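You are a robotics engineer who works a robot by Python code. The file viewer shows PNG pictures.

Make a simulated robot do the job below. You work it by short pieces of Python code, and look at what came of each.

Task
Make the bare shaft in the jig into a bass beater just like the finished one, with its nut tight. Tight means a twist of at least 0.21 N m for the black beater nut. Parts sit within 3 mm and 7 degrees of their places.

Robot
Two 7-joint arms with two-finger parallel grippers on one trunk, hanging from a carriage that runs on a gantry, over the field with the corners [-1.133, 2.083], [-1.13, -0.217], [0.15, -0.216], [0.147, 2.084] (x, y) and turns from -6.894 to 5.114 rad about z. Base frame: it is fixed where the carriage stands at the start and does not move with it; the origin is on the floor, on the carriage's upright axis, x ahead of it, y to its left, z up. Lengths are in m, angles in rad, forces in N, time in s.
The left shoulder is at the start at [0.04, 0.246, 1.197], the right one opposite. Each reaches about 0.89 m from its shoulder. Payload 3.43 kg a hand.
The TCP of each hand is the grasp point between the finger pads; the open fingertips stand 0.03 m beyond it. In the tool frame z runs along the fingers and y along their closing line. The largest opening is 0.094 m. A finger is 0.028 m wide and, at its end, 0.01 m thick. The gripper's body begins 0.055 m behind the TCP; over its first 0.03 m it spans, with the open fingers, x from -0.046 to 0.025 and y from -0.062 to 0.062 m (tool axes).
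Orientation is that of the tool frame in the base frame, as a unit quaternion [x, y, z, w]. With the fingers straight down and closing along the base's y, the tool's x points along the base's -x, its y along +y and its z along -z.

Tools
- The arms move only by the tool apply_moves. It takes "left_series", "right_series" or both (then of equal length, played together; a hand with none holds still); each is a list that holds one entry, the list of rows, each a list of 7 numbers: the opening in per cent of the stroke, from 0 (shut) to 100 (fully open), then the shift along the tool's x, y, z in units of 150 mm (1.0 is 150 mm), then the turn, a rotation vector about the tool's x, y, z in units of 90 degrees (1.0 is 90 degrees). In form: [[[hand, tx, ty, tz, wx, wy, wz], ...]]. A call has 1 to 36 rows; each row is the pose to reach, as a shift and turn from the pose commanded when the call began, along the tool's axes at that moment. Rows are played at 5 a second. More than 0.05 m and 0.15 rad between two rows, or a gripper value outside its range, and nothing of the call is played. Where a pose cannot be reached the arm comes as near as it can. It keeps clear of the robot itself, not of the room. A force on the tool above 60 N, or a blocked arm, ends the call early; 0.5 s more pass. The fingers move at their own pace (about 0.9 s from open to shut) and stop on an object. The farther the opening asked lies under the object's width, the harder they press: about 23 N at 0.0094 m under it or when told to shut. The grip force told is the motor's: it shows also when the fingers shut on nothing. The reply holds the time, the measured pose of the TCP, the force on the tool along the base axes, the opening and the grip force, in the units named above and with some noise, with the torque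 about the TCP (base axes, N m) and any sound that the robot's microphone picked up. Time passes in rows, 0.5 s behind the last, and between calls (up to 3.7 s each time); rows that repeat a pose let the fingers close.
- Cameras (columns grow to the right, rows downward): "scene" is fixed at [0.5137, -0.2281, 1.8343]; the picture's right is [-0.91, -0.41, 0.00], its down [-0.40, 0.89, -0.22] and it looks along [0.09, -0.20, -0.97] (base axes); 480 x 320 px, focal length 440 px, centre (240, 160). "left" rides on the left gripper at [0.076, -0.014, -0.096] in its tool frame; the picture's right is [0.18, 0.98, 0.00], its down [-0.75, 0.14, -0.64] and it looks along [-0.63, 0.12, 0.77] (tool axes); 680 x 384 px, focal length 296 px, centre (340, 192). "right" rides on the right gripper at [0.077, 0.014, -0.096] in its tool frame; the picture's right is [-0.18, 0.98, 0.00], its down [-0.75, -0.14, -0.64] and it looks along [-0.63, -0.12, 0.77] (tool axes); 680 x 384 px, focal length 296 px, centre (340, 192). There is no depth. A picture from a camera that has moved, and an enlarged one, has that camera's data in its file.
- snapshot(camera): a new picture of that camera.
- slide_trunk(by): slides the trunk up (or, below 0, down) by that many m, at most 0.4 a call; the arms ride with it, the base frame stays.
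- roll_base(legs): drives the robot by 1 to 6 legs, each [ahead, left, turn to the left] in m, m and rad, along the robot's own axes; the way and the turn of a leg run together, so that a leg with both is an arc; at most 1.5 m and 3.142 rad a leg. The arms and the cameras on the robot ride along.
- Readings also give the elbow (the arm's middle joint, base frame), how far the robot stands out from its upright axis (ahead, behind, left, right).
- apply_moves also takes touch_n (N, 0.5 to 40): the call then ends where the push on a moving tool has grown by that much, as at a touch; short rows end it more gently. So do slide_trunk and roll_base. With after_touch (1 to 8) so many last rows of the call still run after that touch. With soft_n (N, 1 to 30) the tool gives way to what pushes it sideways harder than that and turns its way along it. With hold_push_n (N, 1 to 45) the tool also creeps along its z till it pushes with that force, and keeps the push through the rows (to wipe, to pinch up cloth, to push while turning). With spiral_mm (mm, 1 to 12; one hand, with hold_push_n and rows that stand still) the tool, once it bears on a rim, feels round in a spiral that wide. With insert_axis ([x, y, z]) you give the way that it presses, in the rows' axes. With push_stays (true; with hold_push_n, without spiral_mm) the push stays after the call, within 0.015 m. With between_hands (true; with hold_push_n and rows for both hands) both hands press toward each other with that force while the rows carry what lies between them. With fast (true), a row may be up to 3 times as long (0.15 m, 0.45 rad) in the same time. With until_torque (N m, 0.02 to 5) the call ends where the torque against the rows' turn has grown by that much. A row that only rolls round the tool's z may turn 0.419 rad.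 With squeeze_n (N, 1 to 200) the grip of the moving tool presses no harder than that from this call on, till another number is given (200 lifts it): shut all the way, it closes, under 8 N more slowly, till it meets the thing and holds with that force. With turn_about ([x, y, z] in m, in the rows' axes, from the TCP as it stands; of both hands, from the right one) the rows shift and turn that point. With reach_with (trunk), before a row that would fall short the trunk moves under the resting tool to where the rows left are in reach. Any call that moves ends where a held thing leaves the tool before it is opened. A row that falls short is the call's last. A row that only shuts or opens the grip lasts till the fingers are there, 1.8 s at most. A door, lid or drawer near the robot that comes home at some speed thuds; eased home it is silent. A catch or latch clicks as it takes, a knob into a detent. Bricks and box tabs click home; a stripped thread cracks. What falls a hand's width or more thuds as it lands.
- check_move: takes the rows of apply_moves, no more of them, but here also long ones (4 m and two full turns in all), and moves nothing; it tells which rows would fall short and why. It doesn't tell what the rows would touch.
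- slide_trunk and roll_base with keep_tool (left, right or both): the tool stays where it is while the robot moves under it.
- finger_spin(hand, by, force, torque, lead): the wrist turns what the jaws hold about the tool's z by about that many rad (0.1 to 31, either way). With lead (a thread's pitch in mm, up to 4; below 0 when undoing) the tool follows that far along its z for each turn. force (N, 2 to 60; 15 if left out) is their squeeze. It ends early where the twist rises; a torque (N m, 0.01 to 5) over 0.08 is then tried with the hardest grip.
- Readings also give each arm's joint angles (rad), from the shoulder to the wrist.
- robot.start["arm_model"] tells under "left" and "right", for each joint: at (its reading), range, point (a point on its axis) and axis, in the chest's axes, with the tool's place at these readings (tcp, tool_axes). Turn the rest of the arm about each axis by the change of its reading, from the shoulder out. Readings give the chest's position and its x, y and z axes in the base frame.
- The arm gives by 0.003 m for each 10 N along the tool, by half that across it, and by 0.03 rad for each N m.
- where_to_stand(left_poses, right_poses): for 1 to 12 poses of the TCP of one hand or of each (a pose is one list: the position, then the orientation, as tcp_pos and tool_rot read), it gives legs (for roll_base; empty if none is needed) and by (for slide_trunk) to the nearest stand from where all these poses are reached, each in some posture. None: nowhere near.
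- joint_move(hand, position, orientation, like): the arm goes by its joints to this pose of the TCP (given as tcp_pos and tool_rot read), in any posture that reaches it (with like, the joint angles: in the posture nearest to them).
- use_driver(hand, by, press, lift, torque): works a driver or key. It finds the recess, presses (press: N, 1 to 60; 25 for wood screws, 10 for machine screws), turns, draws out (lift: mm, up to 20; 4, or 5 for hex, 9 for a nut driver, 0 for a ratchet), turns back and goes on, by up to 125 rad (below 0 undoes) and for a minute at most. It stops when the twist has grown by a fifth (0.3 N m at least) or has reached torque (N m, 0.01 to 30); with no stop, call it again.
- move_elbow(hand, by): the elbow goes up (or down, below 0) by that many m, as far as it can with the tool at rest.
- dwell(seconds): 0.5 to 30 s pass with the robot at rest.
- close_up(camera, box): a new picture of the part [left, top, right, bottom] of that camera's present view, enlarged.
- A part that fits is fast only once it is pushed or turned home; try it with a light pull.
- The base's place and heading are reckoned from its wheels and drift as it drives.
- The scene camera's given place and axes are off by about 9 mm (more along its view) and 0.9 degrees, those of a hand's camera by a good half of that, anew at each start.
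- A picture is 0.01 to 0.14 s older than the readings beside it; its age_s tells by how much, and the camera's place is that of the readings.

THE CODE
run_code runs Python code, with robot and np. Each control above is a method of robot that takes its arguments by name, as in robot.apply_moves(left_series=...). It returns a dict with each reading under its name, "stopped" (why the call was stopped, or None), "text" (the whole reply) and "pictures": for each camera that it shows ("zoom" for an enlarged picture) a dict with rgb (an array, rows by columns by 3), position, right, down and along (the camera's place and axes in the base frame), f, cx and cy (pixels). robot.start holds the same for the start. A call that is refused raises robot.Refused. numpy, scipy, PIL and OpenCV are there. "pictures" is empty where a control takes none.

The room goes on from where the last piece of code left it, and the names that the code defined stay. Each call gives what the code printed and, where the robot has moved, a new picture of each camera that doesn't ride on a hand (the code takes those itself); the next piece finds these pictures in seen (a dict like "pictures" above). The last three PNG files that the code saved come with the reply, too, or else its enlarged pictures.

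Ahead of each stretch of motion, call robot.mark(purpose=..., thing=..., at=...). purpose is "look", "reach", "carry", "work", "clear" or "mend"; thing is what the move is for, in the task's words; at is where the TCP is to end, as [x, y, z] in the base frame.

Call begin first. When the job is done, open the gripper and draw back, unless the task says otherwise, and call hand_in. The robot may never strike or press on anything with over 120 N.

Request:
begin()

```text
The code runs in /workdir/runs/start0.
time_s: 0.0
left_tcp_pos: [0.3203, -0.003, 1.1539]
left_tool_rot: [0.0, 1.0, 0.001, 0.0]
left_force: [0.5, 0.1, 1.0]
left_torque: [-0.02, 0.01, 0.04]
left_gripper_width: 0.094
left_finger_force: 0.1
left_joint angles: [2.41, 0.232, -1.689, 2.026, -1.237, 0.763, -2.834]
left_elbow: [0.2687, 0.2923, 1.4458]
right_tcp_pos: [0.4135, -0.4312, 1.1173]
right_tool_rot: [0.0, 1.0, 0.0, 0.0]
right_force: [-0.5, 0.5, 1.3]
right_torque: [0.01, -0.01, 0.0]
right_gripper_width: 0.0942
right_finger_force: 0.1
right_joint angles: [-0.281, 2.227, 0.393, 1.895, -1.382, 0.602, 2.178]
right_elbow: [0.1287, -0.5062, 1.3992]
trunk travel left (down, up): [-0.35, 0.431]
robot x, y, heading: [0.0018, 0.0015, -0.0]
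stands out: [0.467, 0.094, 0.359, 0.591]
chest position: [-0.0004, 0.0001, 1.1967]
chest axes: [[1.0, 0.0, 0.0], [0.0, 1.0, 0.0], [0.0, 0.0, 1.0]]
at 0 s; pictures: scene
```

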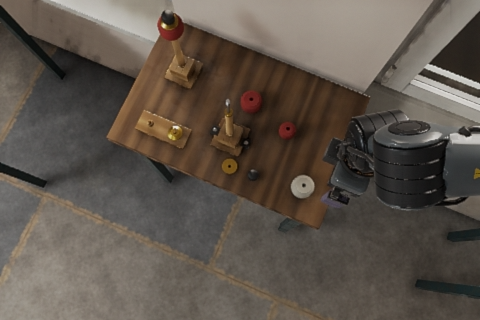

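```python
from PIL import Image
import json
print(robot.start.keys())
print(robot.start['text'] if 'text' in robot.start else '')
sc=robot.start['pictures']['scene']
print({k:v for k,v in sc.items() if k!='rgb'})
z=robot.close_up(camera='scene',box=[100,0,340,160])
print(z['text'])
print({k:v for k,v in z['pictures']['zoom'].items() if k!='rgb'}, z['pictures']['zoom']['rgb'].shape)
Image.fromarray(z['pictures']['zoom']['rgb']).save('z0.png')
for c in ['left','right']:
    s=robot.snapshot(camera=c)
    p=s['pictures'][c]
    print({k:v for k,v in p.items() if k!='rgb'})
    Image.fromarray(p['rgb']).save(c+'0.png')
print(robot.start['arm_model'])
```

```text
dict_keys(['stopped', 'text', 'time_s', 'left_tcp_pos', 'left_tool_rot', 'left_force', 'left_torque', 'left_gripper_width', 'left_finger_force', 'left_joint angles', 'left_elbow', 'right_tcp_pos', 'right_tool_rot', 'right_force', 'right_torque', 'right_gripper_width', 'right_finger_force', 'right_joint angles', 'right_elbow', 'trunk travel left (down, up)', 'robot x, y, heading', 'stands out', 'chest position', 'chest axes', 'pictures', 'arm_model'])
time_s: 0.0
left_tcp_pos: [0.3203, -0.003, 1.1539]
left_tool_rot: [0.0, 1.0, 0.001, 0.0]
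left_force: [0.5, 0.1, 1.0]
left_torque: [-0.02, 0.01, 0.04]
left_gripper_width: 0.094
left_finger_force: 0.1
left_joint angles: [2.41, 0.232, -1.689, 2.026, -1.237, 0.763, -2.834]
left_elbow: [0.2687, 0.2923, 1.4458]
right_tcp_pos: [0.4135, -0.4312, 1.1173]
right_tool_rot: [0.0, 1.0, 0.0, 0.0]
right_force: [-0.5, 0.5, 1.3]
right_torque: [0.01, -0.01, 0.0]
right_gripper_width: 0.0942
right_finger_force: 0.1
right_joint angles: [-0.281, 2.227, 0.393, 1.895, -1.382, 0.602, 2.178]
right_elbow: [0.1287, -0.5062, 1.3992]
trunk travel left (down, up): [-0.35, 0.431]
robot x, y, heading: [0.0018, 0.0015, -0.0]
stands out: [0.467, 0.094, 0.359, 0.591]
chest position: [-0.0004, 0.0001, 1.1967]
chest axes: [[1.0, 0.0, 0.0], [0.0, 1.0, 0.0], [0.0, 0.0, 1.0]]
{'position': array([ 0.5137, -0.2281,  1.8343]), 'right': array([-0.9122, -0.4097,  0.    ]), 'down': array([-0.3992,  0.889 , -0.2241]), 'along': array([ 0.0918, -0.2044, -0.9746]), 'f': 439.6, 'cx': 240.0, 'cy': 160.0, 'age_s': 0.12}
2.00 times; it has an f, cx and cy of its own
{'position': array([ 0.5137, -0.2281,  1.8343]), 'right': array([-0.9122, -0.4097,  0.    ]), 'down': array([-0.3992,  0.889 , -0.2241]), 'along': array([ 0.0918, -0.2044, -0.9746]), 'f': 879.2, 'cx': 280.0, 'cy': 320.0, 'age_s': 0.12} (320, 480, 3)
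{'position': array([ 0.2446, -0.0184,  1.2479]), 'right': array([-1.843e-01,  9.829e-01,  2.000e-04]), 'down': array([0.7532, 0.1411, 0.6424]), 'along': array([ 0.6314,  0.1186, -0.7663]), 'f': 296.2, 'cx': 340.0, 'cy': 192.0, 'age_s': 0.121}
{'position': array([ 0.3369, -0.4162,  1.2141]), 'right': array([1.850e-01, 9.828e-01, 8.000e-04]), 'down': array([ 0.7542, -0.1424,  0.641 ]), 'along': array([ 0.63  , -0.118 , -0.7675]), 'f': 296.2, 'cx': 340.0, 'cy': 192.0, 'age_s': 0.108}
{'left': {'at': [2.41047, 0.23213, -1.68948, 2.02633, -1.23726, 0.76236, -2.83424], 'range': [[-1.15192, 2.96706], [-0.40143, 2.56563], [-2.56563, 2.56563], [0.03491, 2.51327], [-1.46608, 1.46608], [-2.00713, 2.00713], [-3.00197, 3.00197]], 'point': [[0.04, 0.1732, 0.0], [0.04, 0.2462, 0.0], [0.106, 0.2696, 0.0737], [0.2677, 0.2939, 0.2483], [0.2695, 0.0128, 0.2028], [0.321, -0.0035, 0.1463], [0.321, -0.0035, 0.0913]], 'axis': [[0.0, -1.0, 0.0], [-0.7444, 0.0, 0.6677], [-0.6498, -0.2301, -0.7244], [0.721, 0.1152, -0.6833], [-0.6894, 0.2186, -0.6906], [0.302, 0.9533, 0.0002], [0.0, -0.0003, 1.0]], 'slides': [False, False, False, False, False, False, False], 'tcp': [0.3209, -0.0034, -0.0437], 'tool_axes': [[-1.0, -0.0006, 0.0], [-0.0006, 1.0, 0.0003], [0.0, 0.0003, -1.0]]}, 'right': {'at': [-0.28117, 2.22739, 0.39235, 1.8949, -1.383, 0.60266, 2.17852], 'range': [[-1.15192, 2.96706], [-0.40143, 2.56563], [-2.56563, 2.56563], [0.03491, 2.51327], [-1.46608, 1.46608], [-2.00713, 2.00713], [-3.00197, 3.00197]], 'point': [[0.04, -0.1732, 0.0], [0.04, -0.2462, 0.0], [0.0572, -0.3267, 0.0596], [0.1278, -0.5072, 0.1998], [0.3879, -0.3944, 0.174], [0.4132, -0.4308, 0.1096], [0.4132, -0.4308, 0.0546]], 'axis': [[0.0, -1.0, 0.0], [-0.9608, 0.0, 0.2774], [0.1693, -0.7921, 0.5865], [-0.1644, 0.5641, 0.8092], [0.47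, -0.6765, 0.567], [0.8213, 0.5705, -0.0002], [-0.0001, -0.0002, -1.0]], 'slides': [False, False, False, False, False, False, False], 'tcp': [0.4132, -0.4308, -0.0804], 'tool_axes': [[-1.0, 0.0007, 0.0001], [0.0007, 1.0, -0.0002], [-0.0001, -0.0002, -1.0]]}}
at 0 s; pictures: z0.png, left0.png, right0.png
```

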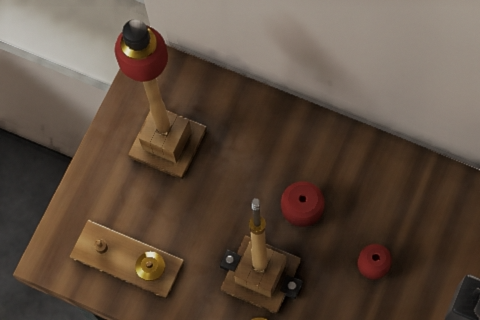

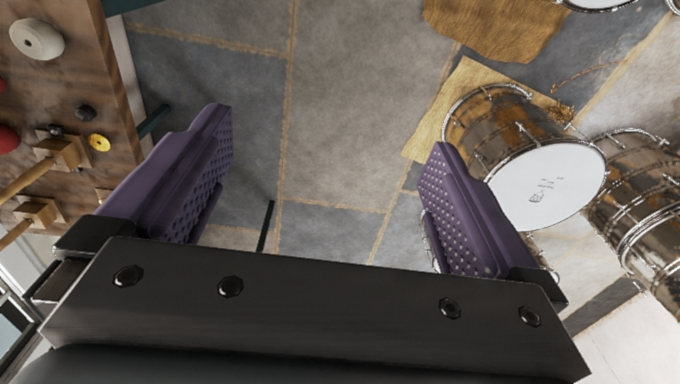

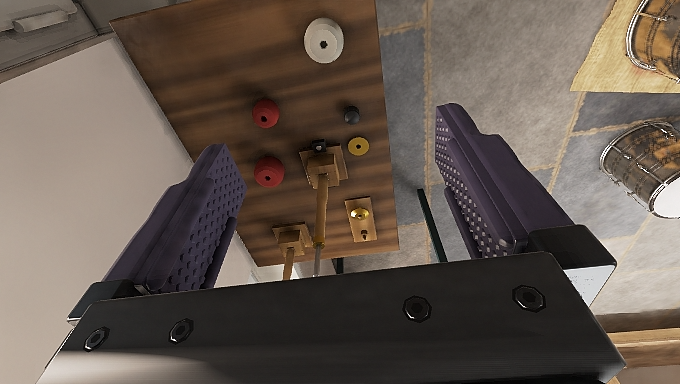

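```python
Z={}
def zoom(cam,box,name,scale=2):
    z=robot.close_up(camera=cam,box=box)
    p=z['pictures']['zoom']
    Z[name]=p
    im=Image.fromarray(p['rgb'])
    if scale!=1: im=im.resize((im.width*scale,im.height*scale),Image.BICUBIC)
    im.save(name+'.png')
    print(name,z['text'],p['rgb'].shape,p['f'],p['cx'],p['cy'])
    return p
zoom('scene',[130,0,250,80],'s_fin')
zoom('scene',[190,85,310,165],'s_jig')
zoom('scene',[130,105,250,185],'s_tray')
```

```text
s_fin 4.00 times; it has an f, cx and cy of its own (320, 480, 3) 1758.4 440.0 640.0
s_jig 4.00 times; it has an f, cx and cy of its own (320, 480, 3) 1758.4 200.0 300.0
s_tray 4.00 times; it has an f, cx and cy of its own (320, 480, 3) 1758.4 440.0 220.0
at 0 s; pictures: s_fin.png, s_jig.png, s_tray.png
```

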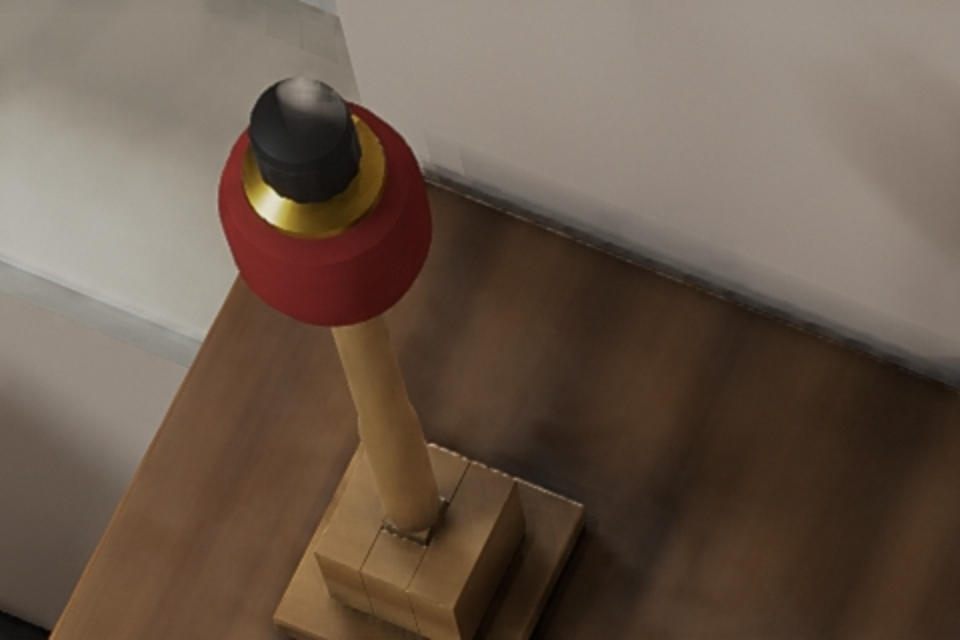

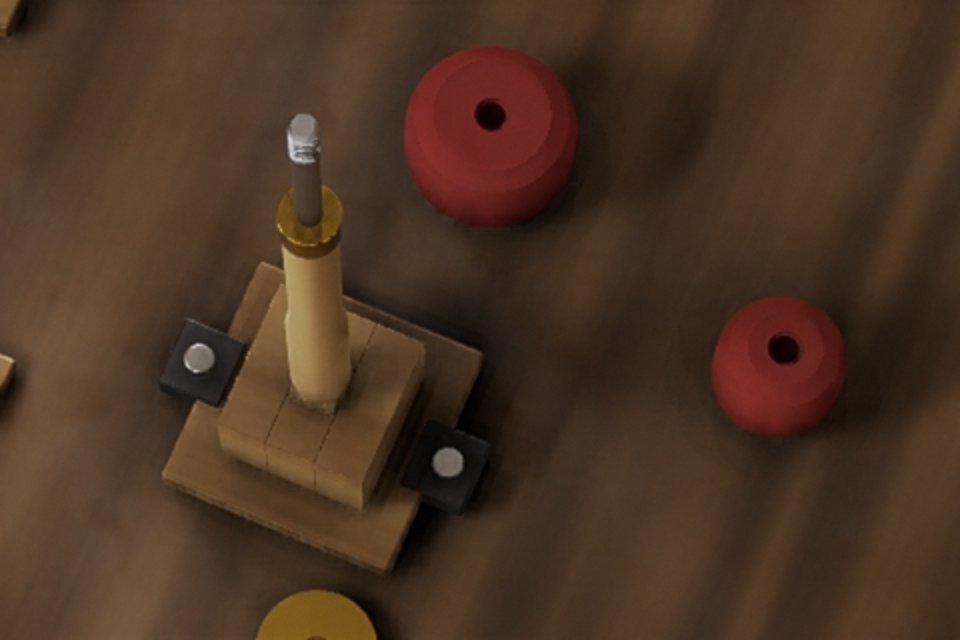

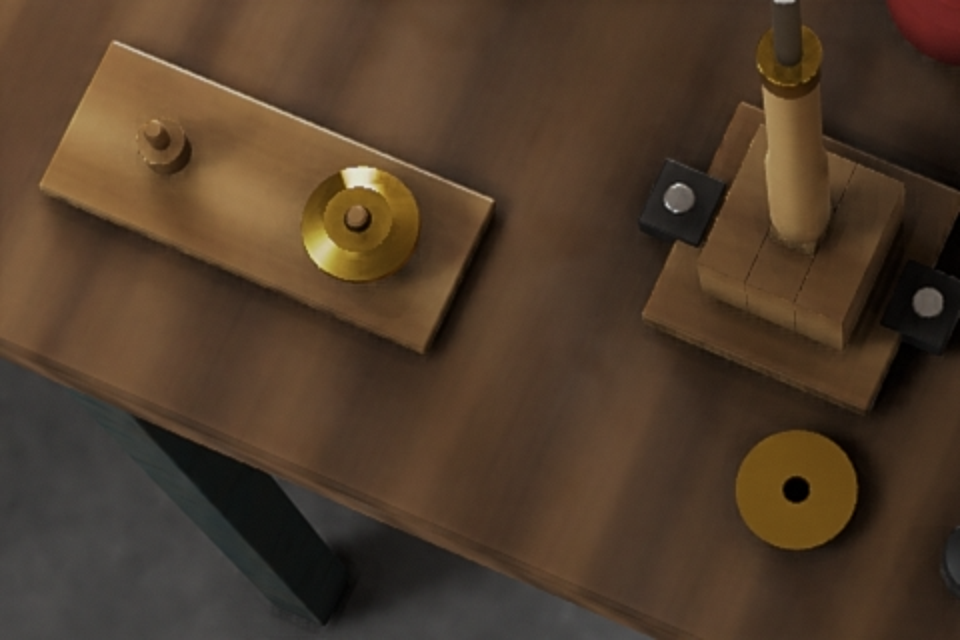

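```python
zoom('scene',[205,140,325,220],'s_nut')
zoom('right',[230,90,410,290],'r_a')
zoom('left',[0,100,170,260],'l_a')
```

```text
s_nut 4.00 times; it has an f, cx and cy of its own (320, 480, 3) 1758.4 140.0 80.0
r_a 1.92 times; it has an f, cx and cy of its own (384, 680, 3) 568.7 378.4 195.8
l_a 2.40 times; it has an f, cx and cy of its own (384, 680, 3) 710.9 816.0 220.8
at 0 s; pictures: s_nut.png, r_a.png, l_a.png
```

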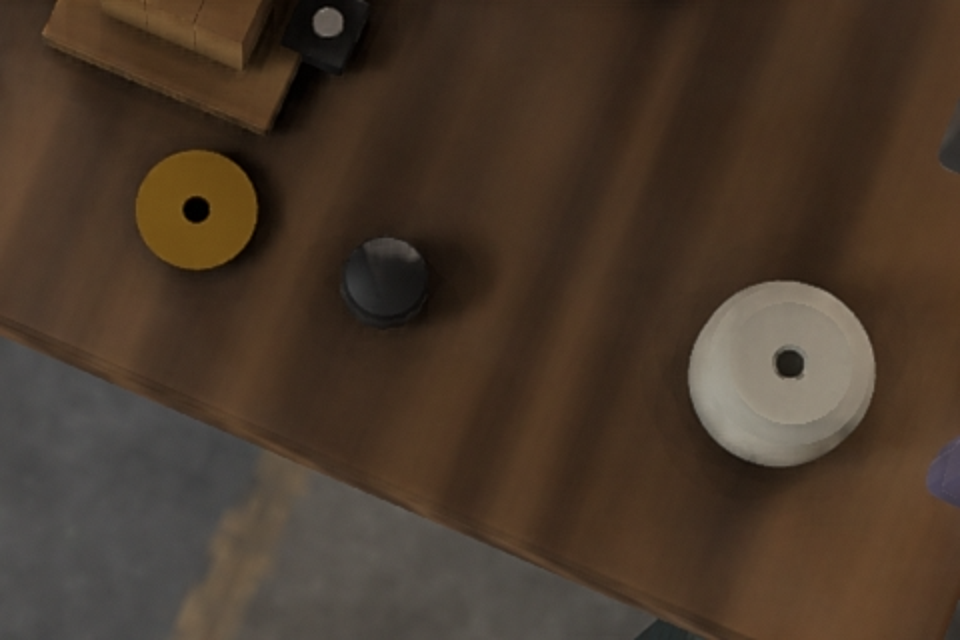

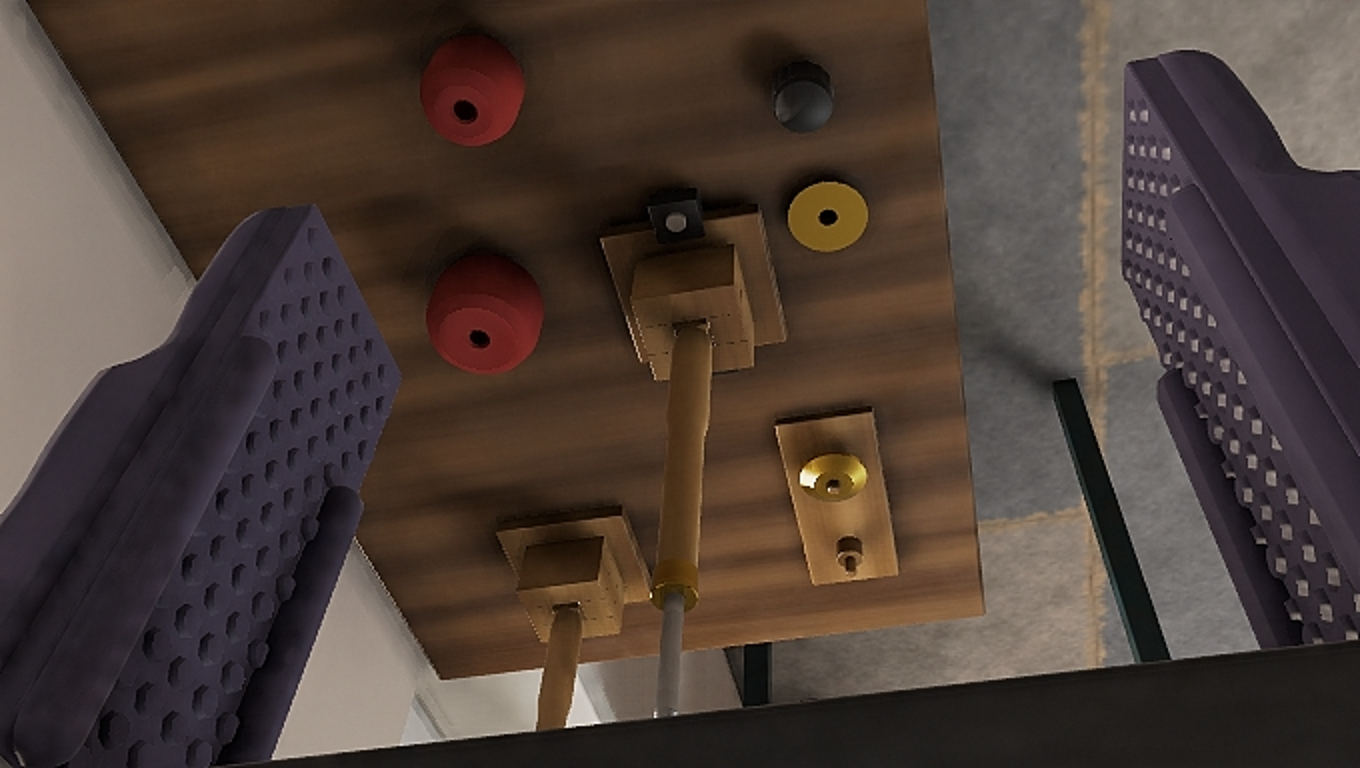

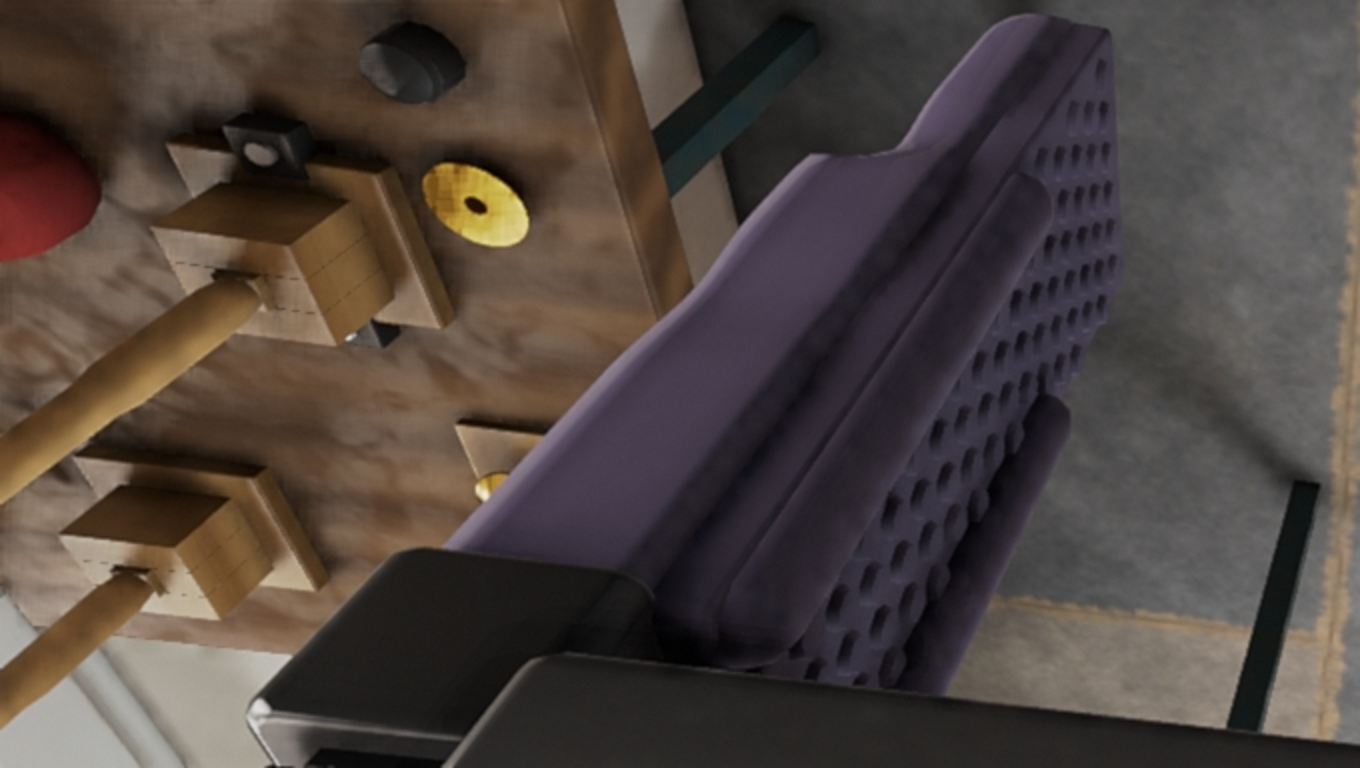

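```python
def ray(p,u,v):
    d=p['along']+p['right']*(u-p['cx'])/p['f']+p['down']*(v-p['cy'])/p['f']
    return np.array(p['position'],float),d/np.linalg.norm(d)
def tri(rs):
    A=np.zeros((3,3));b=np.zeros(3)
    for o,d in rs:
        M=np.eye(3)-np.outer(d,d);A+=M;b+=M@o
    x=np.linalg.solve(A,b)
    return x,[round(float(np.linalg.norm(np.cross(x-o,d))),4) for o,d in rs]
def onz(p,u,v,z):
    o,d=ray(p,u,v);return o+d*(z-o[2])/d[2]
def proj(p,X):
    r=np.array(X)-p['position'];w=r@p['along']
    return np.array([p['cx']+p['f']*(r@p['right'])/w,p['cy']+p['f']*(r@p['down'])/w])
def R(name,u,v,s=2): return ray(Z[name],u/s,v/s)
np.set_printoptions(precision=4,suppress=True)
pts={
'washer':[R('s_nut',196,209),R('r_a',828,217),R('l_a',476,205)],
'bigred':[R('s_jig',490,114),R('r_a',480,339)],
'smallred':[R('s_jig',783,348),R('r_a',465,110)],
'bolt':[R('s_jig',448,462),R('r_a',676,222),R('l_a',260,153)],
'cup peg':[R('s_tray',357,216),R('r_a',833,489)],
'empty peg':[R('s_tray',154,130),R('r_a',851,570)],
'collar':[R('s_jig',309,214),R('r_a',674,597)],
'nut':[R('s_nut',386,275),R('r_a',804,104),R('l_a',395,68)],
'jigcorner':[R('s_jig',388,570),R('r_a',759,211),R('l_a',385,172)],
'tablecorner':[ray(sc,107,136),R('r_a',985,613)],
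'traycorner':[R('s_tray',423,349),R('r_a',873,411)],
'finbase':[R('s_fin',413,520),R('r_a',567,609),R('l_a',133,580)],
'jigbase':[R('s_jig',320,392),R('r_a',692,332),R('l_a',240,290)],
}
for k,v in pts.items(): print(k,*tri(v))
```

```text
washer [ 0.6344 -0.4356  0.7277] [0.002, 0.0019, 0.0016]
bigred [ 0.6553 -0.6172  0.7524] [0.0018, 0.0018]
smallred [ 0.5376 -0.5849  0.7443] [0.0011, 0.0011]
bolt [ 0.6204 -0.5089  0.7331] [0.0023, 0.0021, 0.0017]
cup peg [ 0.8007 -0.4567  0.7459] [0.0018, 0.0018]
empty peg [ 0.874  -0.456   0.7444] [0.0017, 0.0017]
collar [ 0.6655 -0.5081  0.929 ] [0.0022, 0.0022]
nut [ 0.5685 -0.4383  0.7374] [0.0025, 0.0024, 0.0019]
jigcorner [ 0.6247 -0.4685  0.7272] [0.0012, 0.0016, 0.0011]
tablecorner [ 0.9653 -0.3771  0.7183] [0.0006, 0.0006]
traycorner [ 0.7672 -0.4287  0.7219] [0.0006, 0.0006]
finbase [ 0.8549 -0.6279  0.7683] [0.0068, 0.004, 0.0041]
jigbase [ 0.6623 -0.5068  0.7692] [0.0048, 0.0035, 0.0028]
at 0 s; pictures: none, as the robot has not moved
```

```python
zoom('left',[50,105,163,169],'l_w')
zoom('right',[300,100,413,164],'r_w')
zoom('right',[300,190,413,254],'r_c')
```

```text
l_w 6.00 times; it has an f, cx and cy of its own (384, 680, 3) 1777.2 1741.0 522.0
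r_w 6.00 times; it has an f, cx and cy of its own (384, 680, 3) 1777.2 241.0 552.0
r_c 6.00 times; it has an f, cx and cy of its own (384, 680, 3) 1777.2 241.0 12.0
at 0 s; pictures: l_w.png, r_w.png, r_c.png
```

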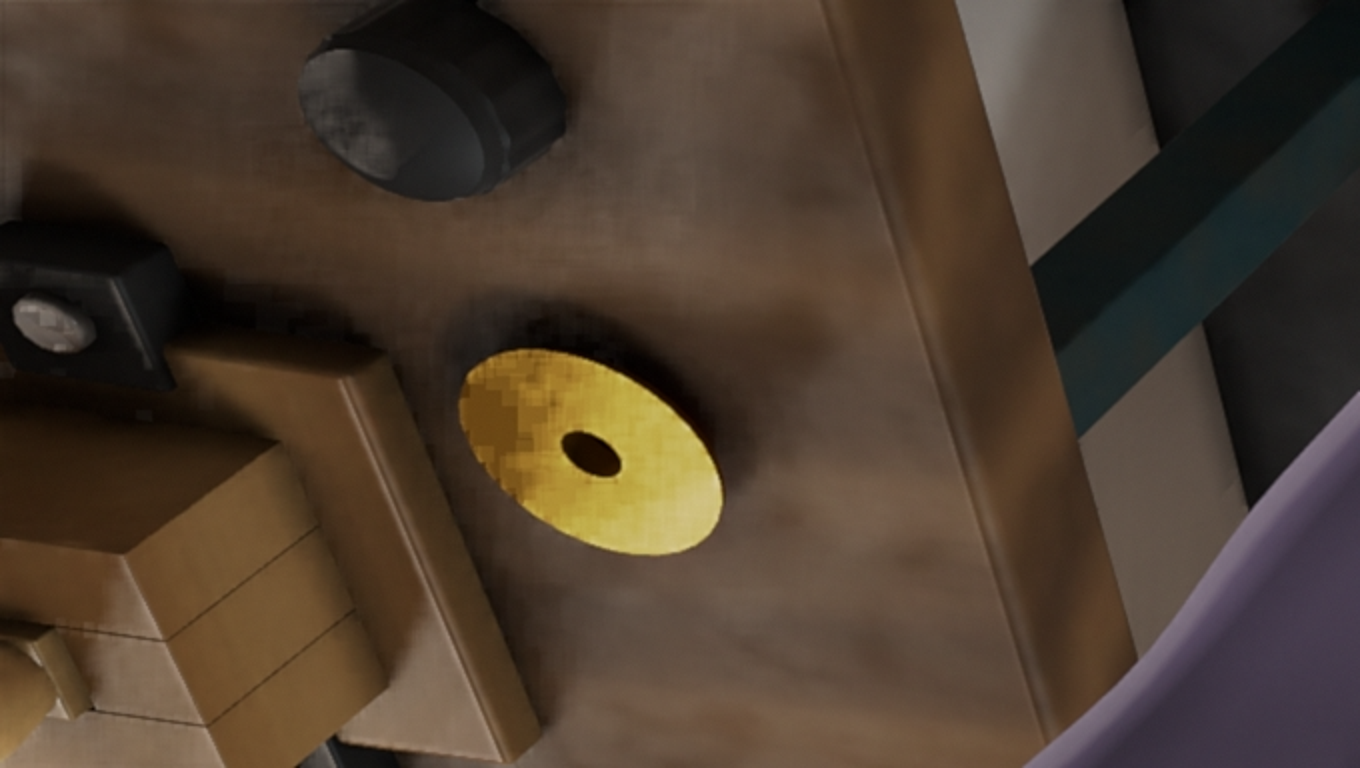

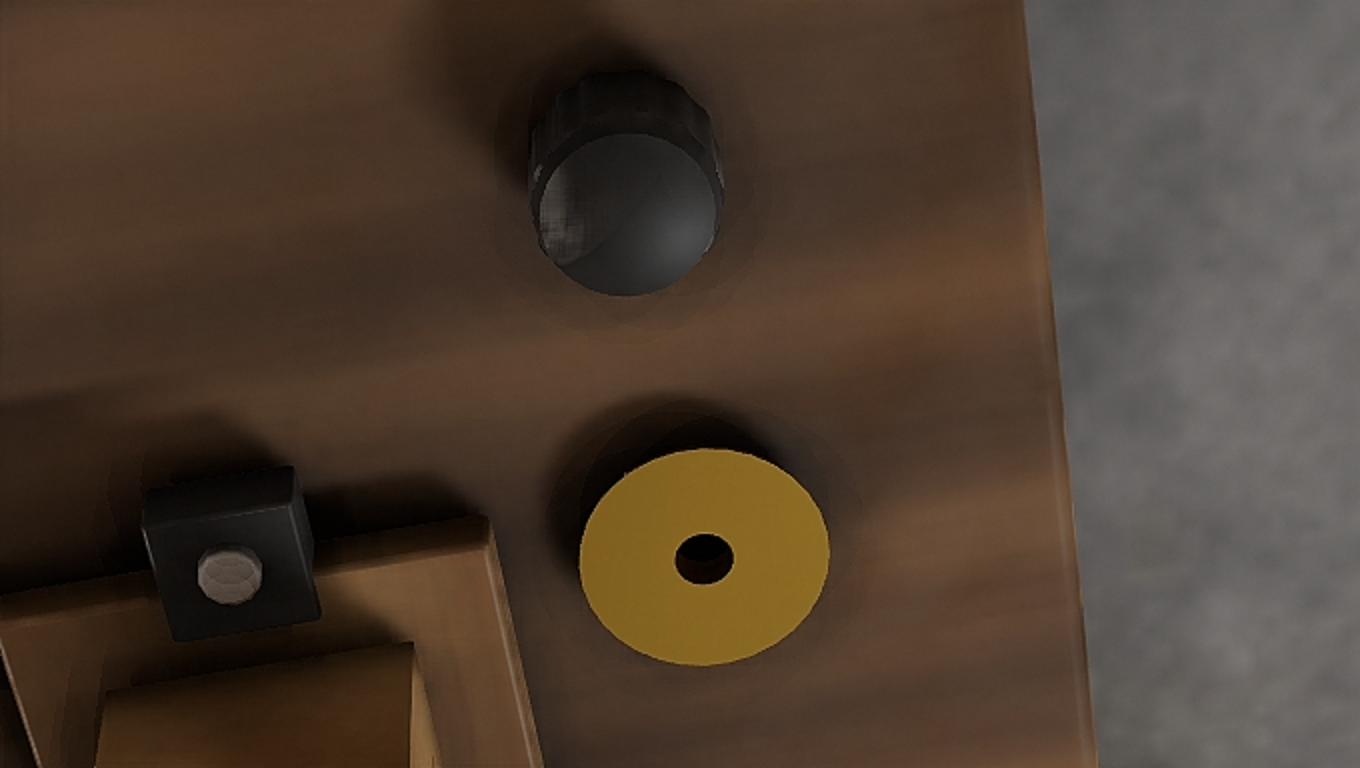

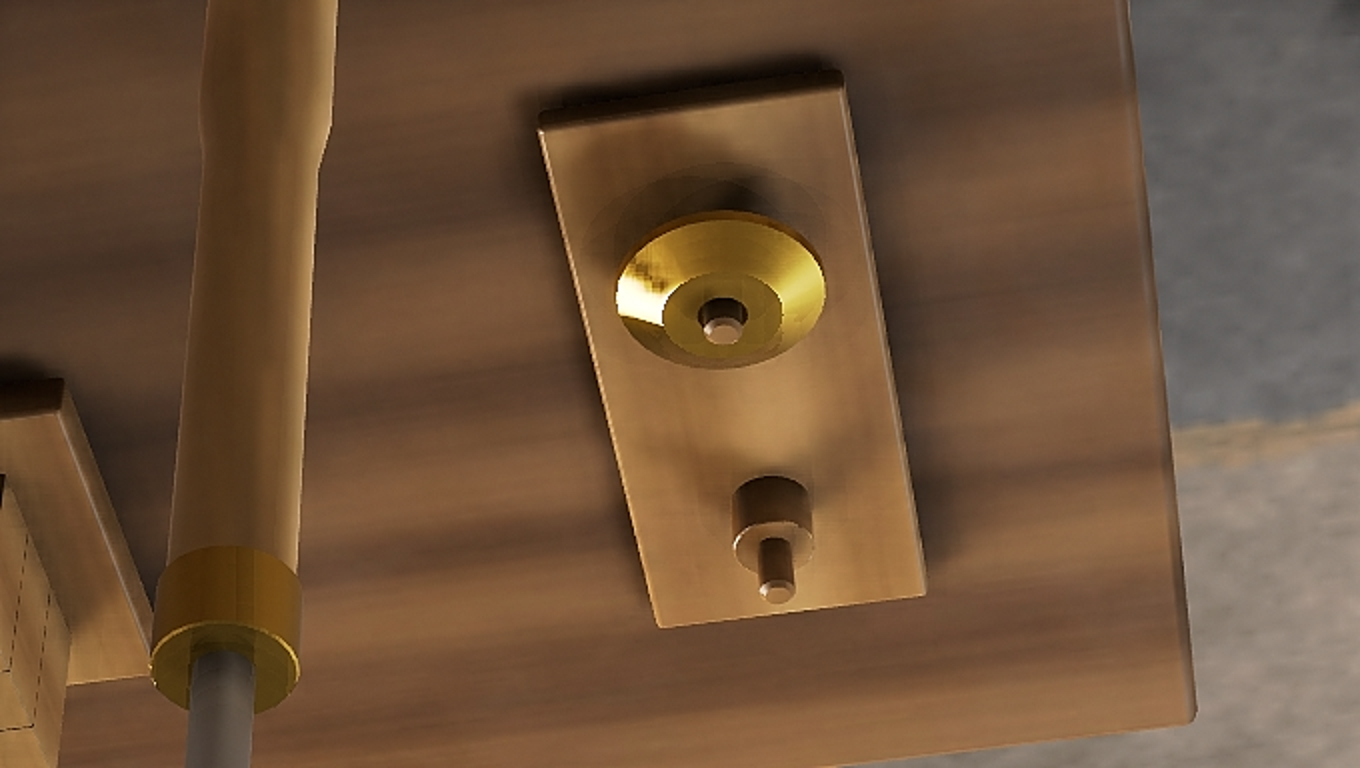

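```python
for n,(u,v) in dict(far_wall=(183,24),near_wall=(369,97),near_front=(318,228),far_front=(107,136),white=(303.75,185.4)).items(): print(n,onz(sc,u,v,0.718))
print(tri([R('s_nut',790,363),ray(robot.snapshot(camera='right')['pictures']['right'],323.5,44.5)]))
o,d=R('s_jig',303,128)
for z in (0.97,0.98,0.99,1.0,1.01): print(z,o+d*(z-o[2])/d[2])
zoom('scene',[300,90,480,210],'s_hand')
zoom('scene',[195,88,275,141],'s_rod')
zoom('scene',[135,0,215,53],'s_fin6')
```

```text
far_wall [ 0.925  -0.7538  0.718 ]
near_wall [ 0.3731 -0.7635  0.718 ]
near_front [ 0.3679 -0.3825  0.718 ]
far_front [ 0.9656 -0.3777  0.718 ]
white [ 0.4419 -0.4682  0.718 ]
(array([ 0.4431, -0.4615,  0.7439]), [0.0013, 0.0013])
0.97 [ 0.6698 -0.514   0.97  ]
0.98 [ 0.6679 -0.5107  0.98  ]
0.99 [ 0.6661 -0.5074  0.99  ]
1.0 [ 0.6643 -0.5041  1.    ]
1.01 [ 0.6625 -0.5007  1.01  ]
s_hand 2.67 times; it has an f, cx and cy of its own (320, 480, 3) 1172.3 -160.0 186.7
s_rod 6.00 times; it has an f, cx and cy of its own (320, 480, 3) 2637.6 270.0 433.0
s_fin6 6.00 times; it has an f, cx and cy of its own (320, 480, 3) 2637.6 630.0 960.0
at 0 s; pictures: s_hand.png, s_rod.png, s_fin6.png
```

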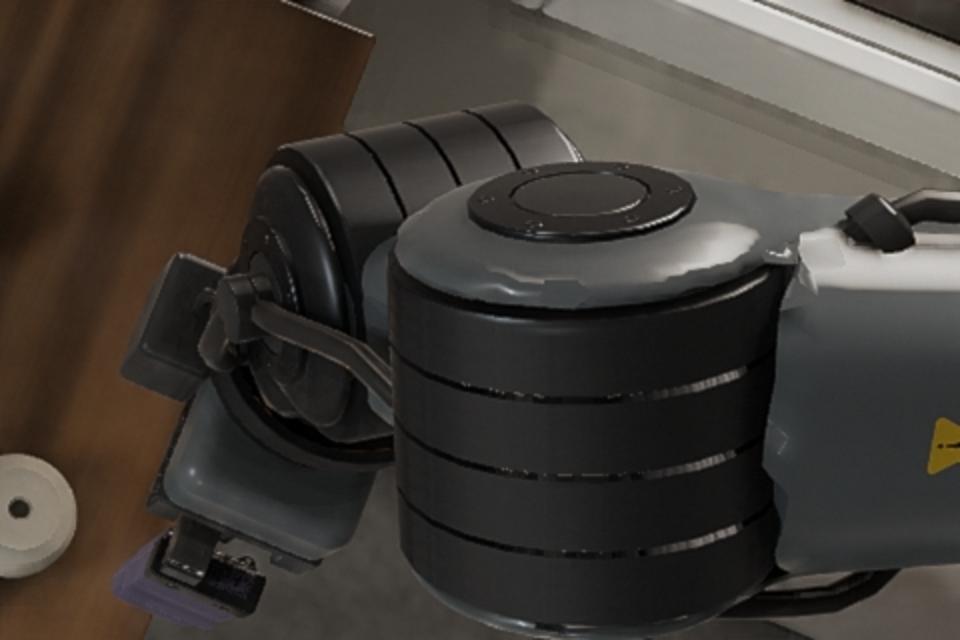

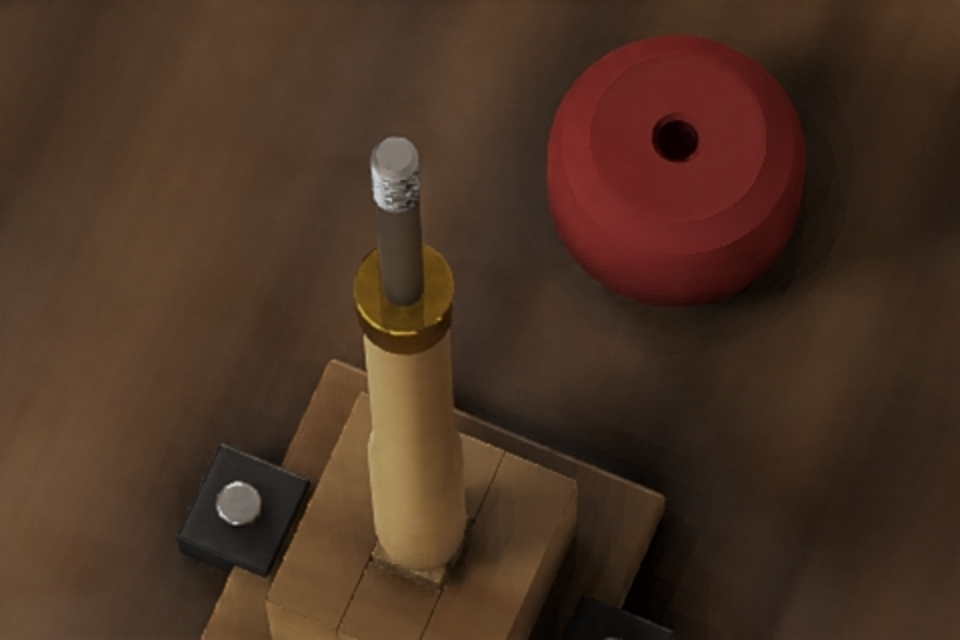

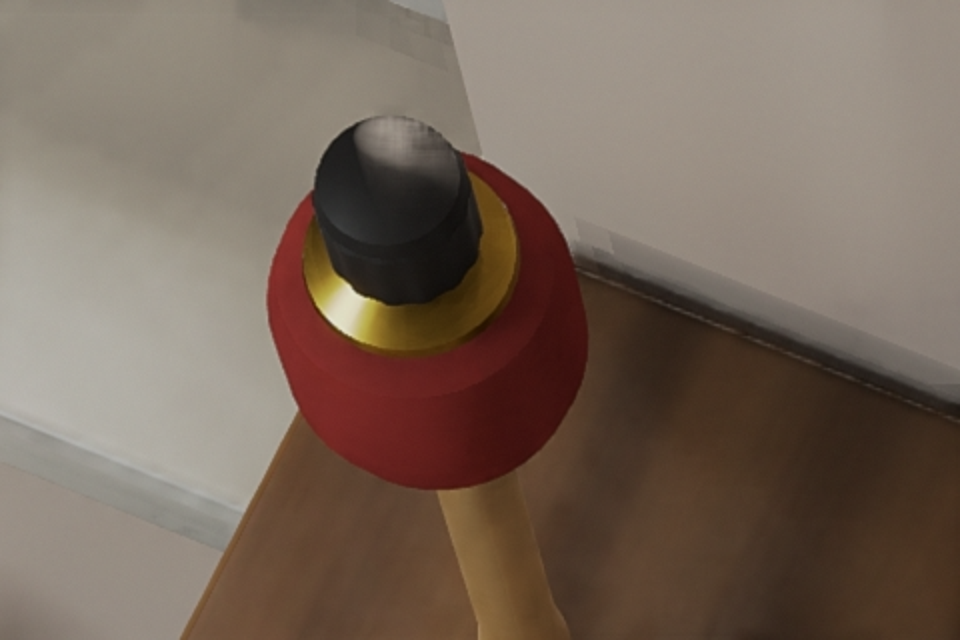

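```python
from scipy.spatial.transform import Rotation as Rot
R0=Rot.from_quat([0,1,0,0])
def Ry(deg): return Rot.from_euler('z',deg,degrees=True)*R0
def pose(p,yaw): return [float(x) for x in p]+[float(x) for x in Ry(yaw).as_quat()]
W=[0.634,-0.436,0.747];ROD=[0.6655,-0.508,1.04];HD=[0.655,-0.617,0.755];CUP=[0.80,-0.457,0.765];NUT=[0.5685,-0.438,0.752]
for yaw in (-75,-45,0):
    r=robot.where_to_stand(right_poses=[pose(W,-75),pose(ROD,yaw),pose(HD,0),pose(CUP,yaw),pose(NUT,-75)])
    print(yaw,r['text'])
r=robot.where_to_stand(left_poses=[pose(W,-75),pose(ROD,-75),pose(CUP,-75),pose(NUT,-75)]);print(r['text'])
st=robot.start
def row(hand,cur,p,Rt,g):
    p0=np.array(cur[0]);Rc=cur[1]
    t=Rc.inv().apply(np.array(p)-p0)/0.15
    w=(Rc.inv()*Rt).as_rotvec()/(np.pi/2)
    return [float(g)]+[float(x) for x in t]+[float(x) for x in w]
cur=(st['right_tcp_pos'],Rot.from_quat(st['right_tool_rot']))
r=robot.check_move(right_series=[[row('right',cur,[0.5,-0.436,1.0],Ry(-75),60),row('right',cur,[0.5,-0.436,0.9],Ry(-75),60)]])
print(r)
```

```text
-75 legs: [[0.1464, -0.1503, 0.0], [0.0, 0.0, 0.262]]
by: -0.1
-45 legs: [[0.1464, -0.1503, 0.0], [0.0, 0.0, 0.262]]
by: -0.1
0 legs: [[0.1464, -0.1503, 0.0], [0.0, 0.0, 0.262]]
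by: -0.1
legs: [[0.1465, -0.216, 0.0], [0.0, 0.0, -1.047]]
by: -0.1
{'stopped': None, 'text': 'right hand would fall short: row 1, 2 (row 1: joint 5, 7 at its end (1 is at the shoulder); short by 0.047 m and 0.419 rad; another posture of the arm reaches the last pose; with reach_with the robot looks for a place from which the rows are in reach)', 'right hand would fall short': 'row 1, 2 (row 1: joint 5, 7 at its end (1 is at the shoulder); short by 0.047 m and 0.419 rad; another posture of the arm reaches the last pose; with reach_with the robot looks for a place from which the rows are in reach)', 'pictures': {}}
at 0 s; pictures: scene
```

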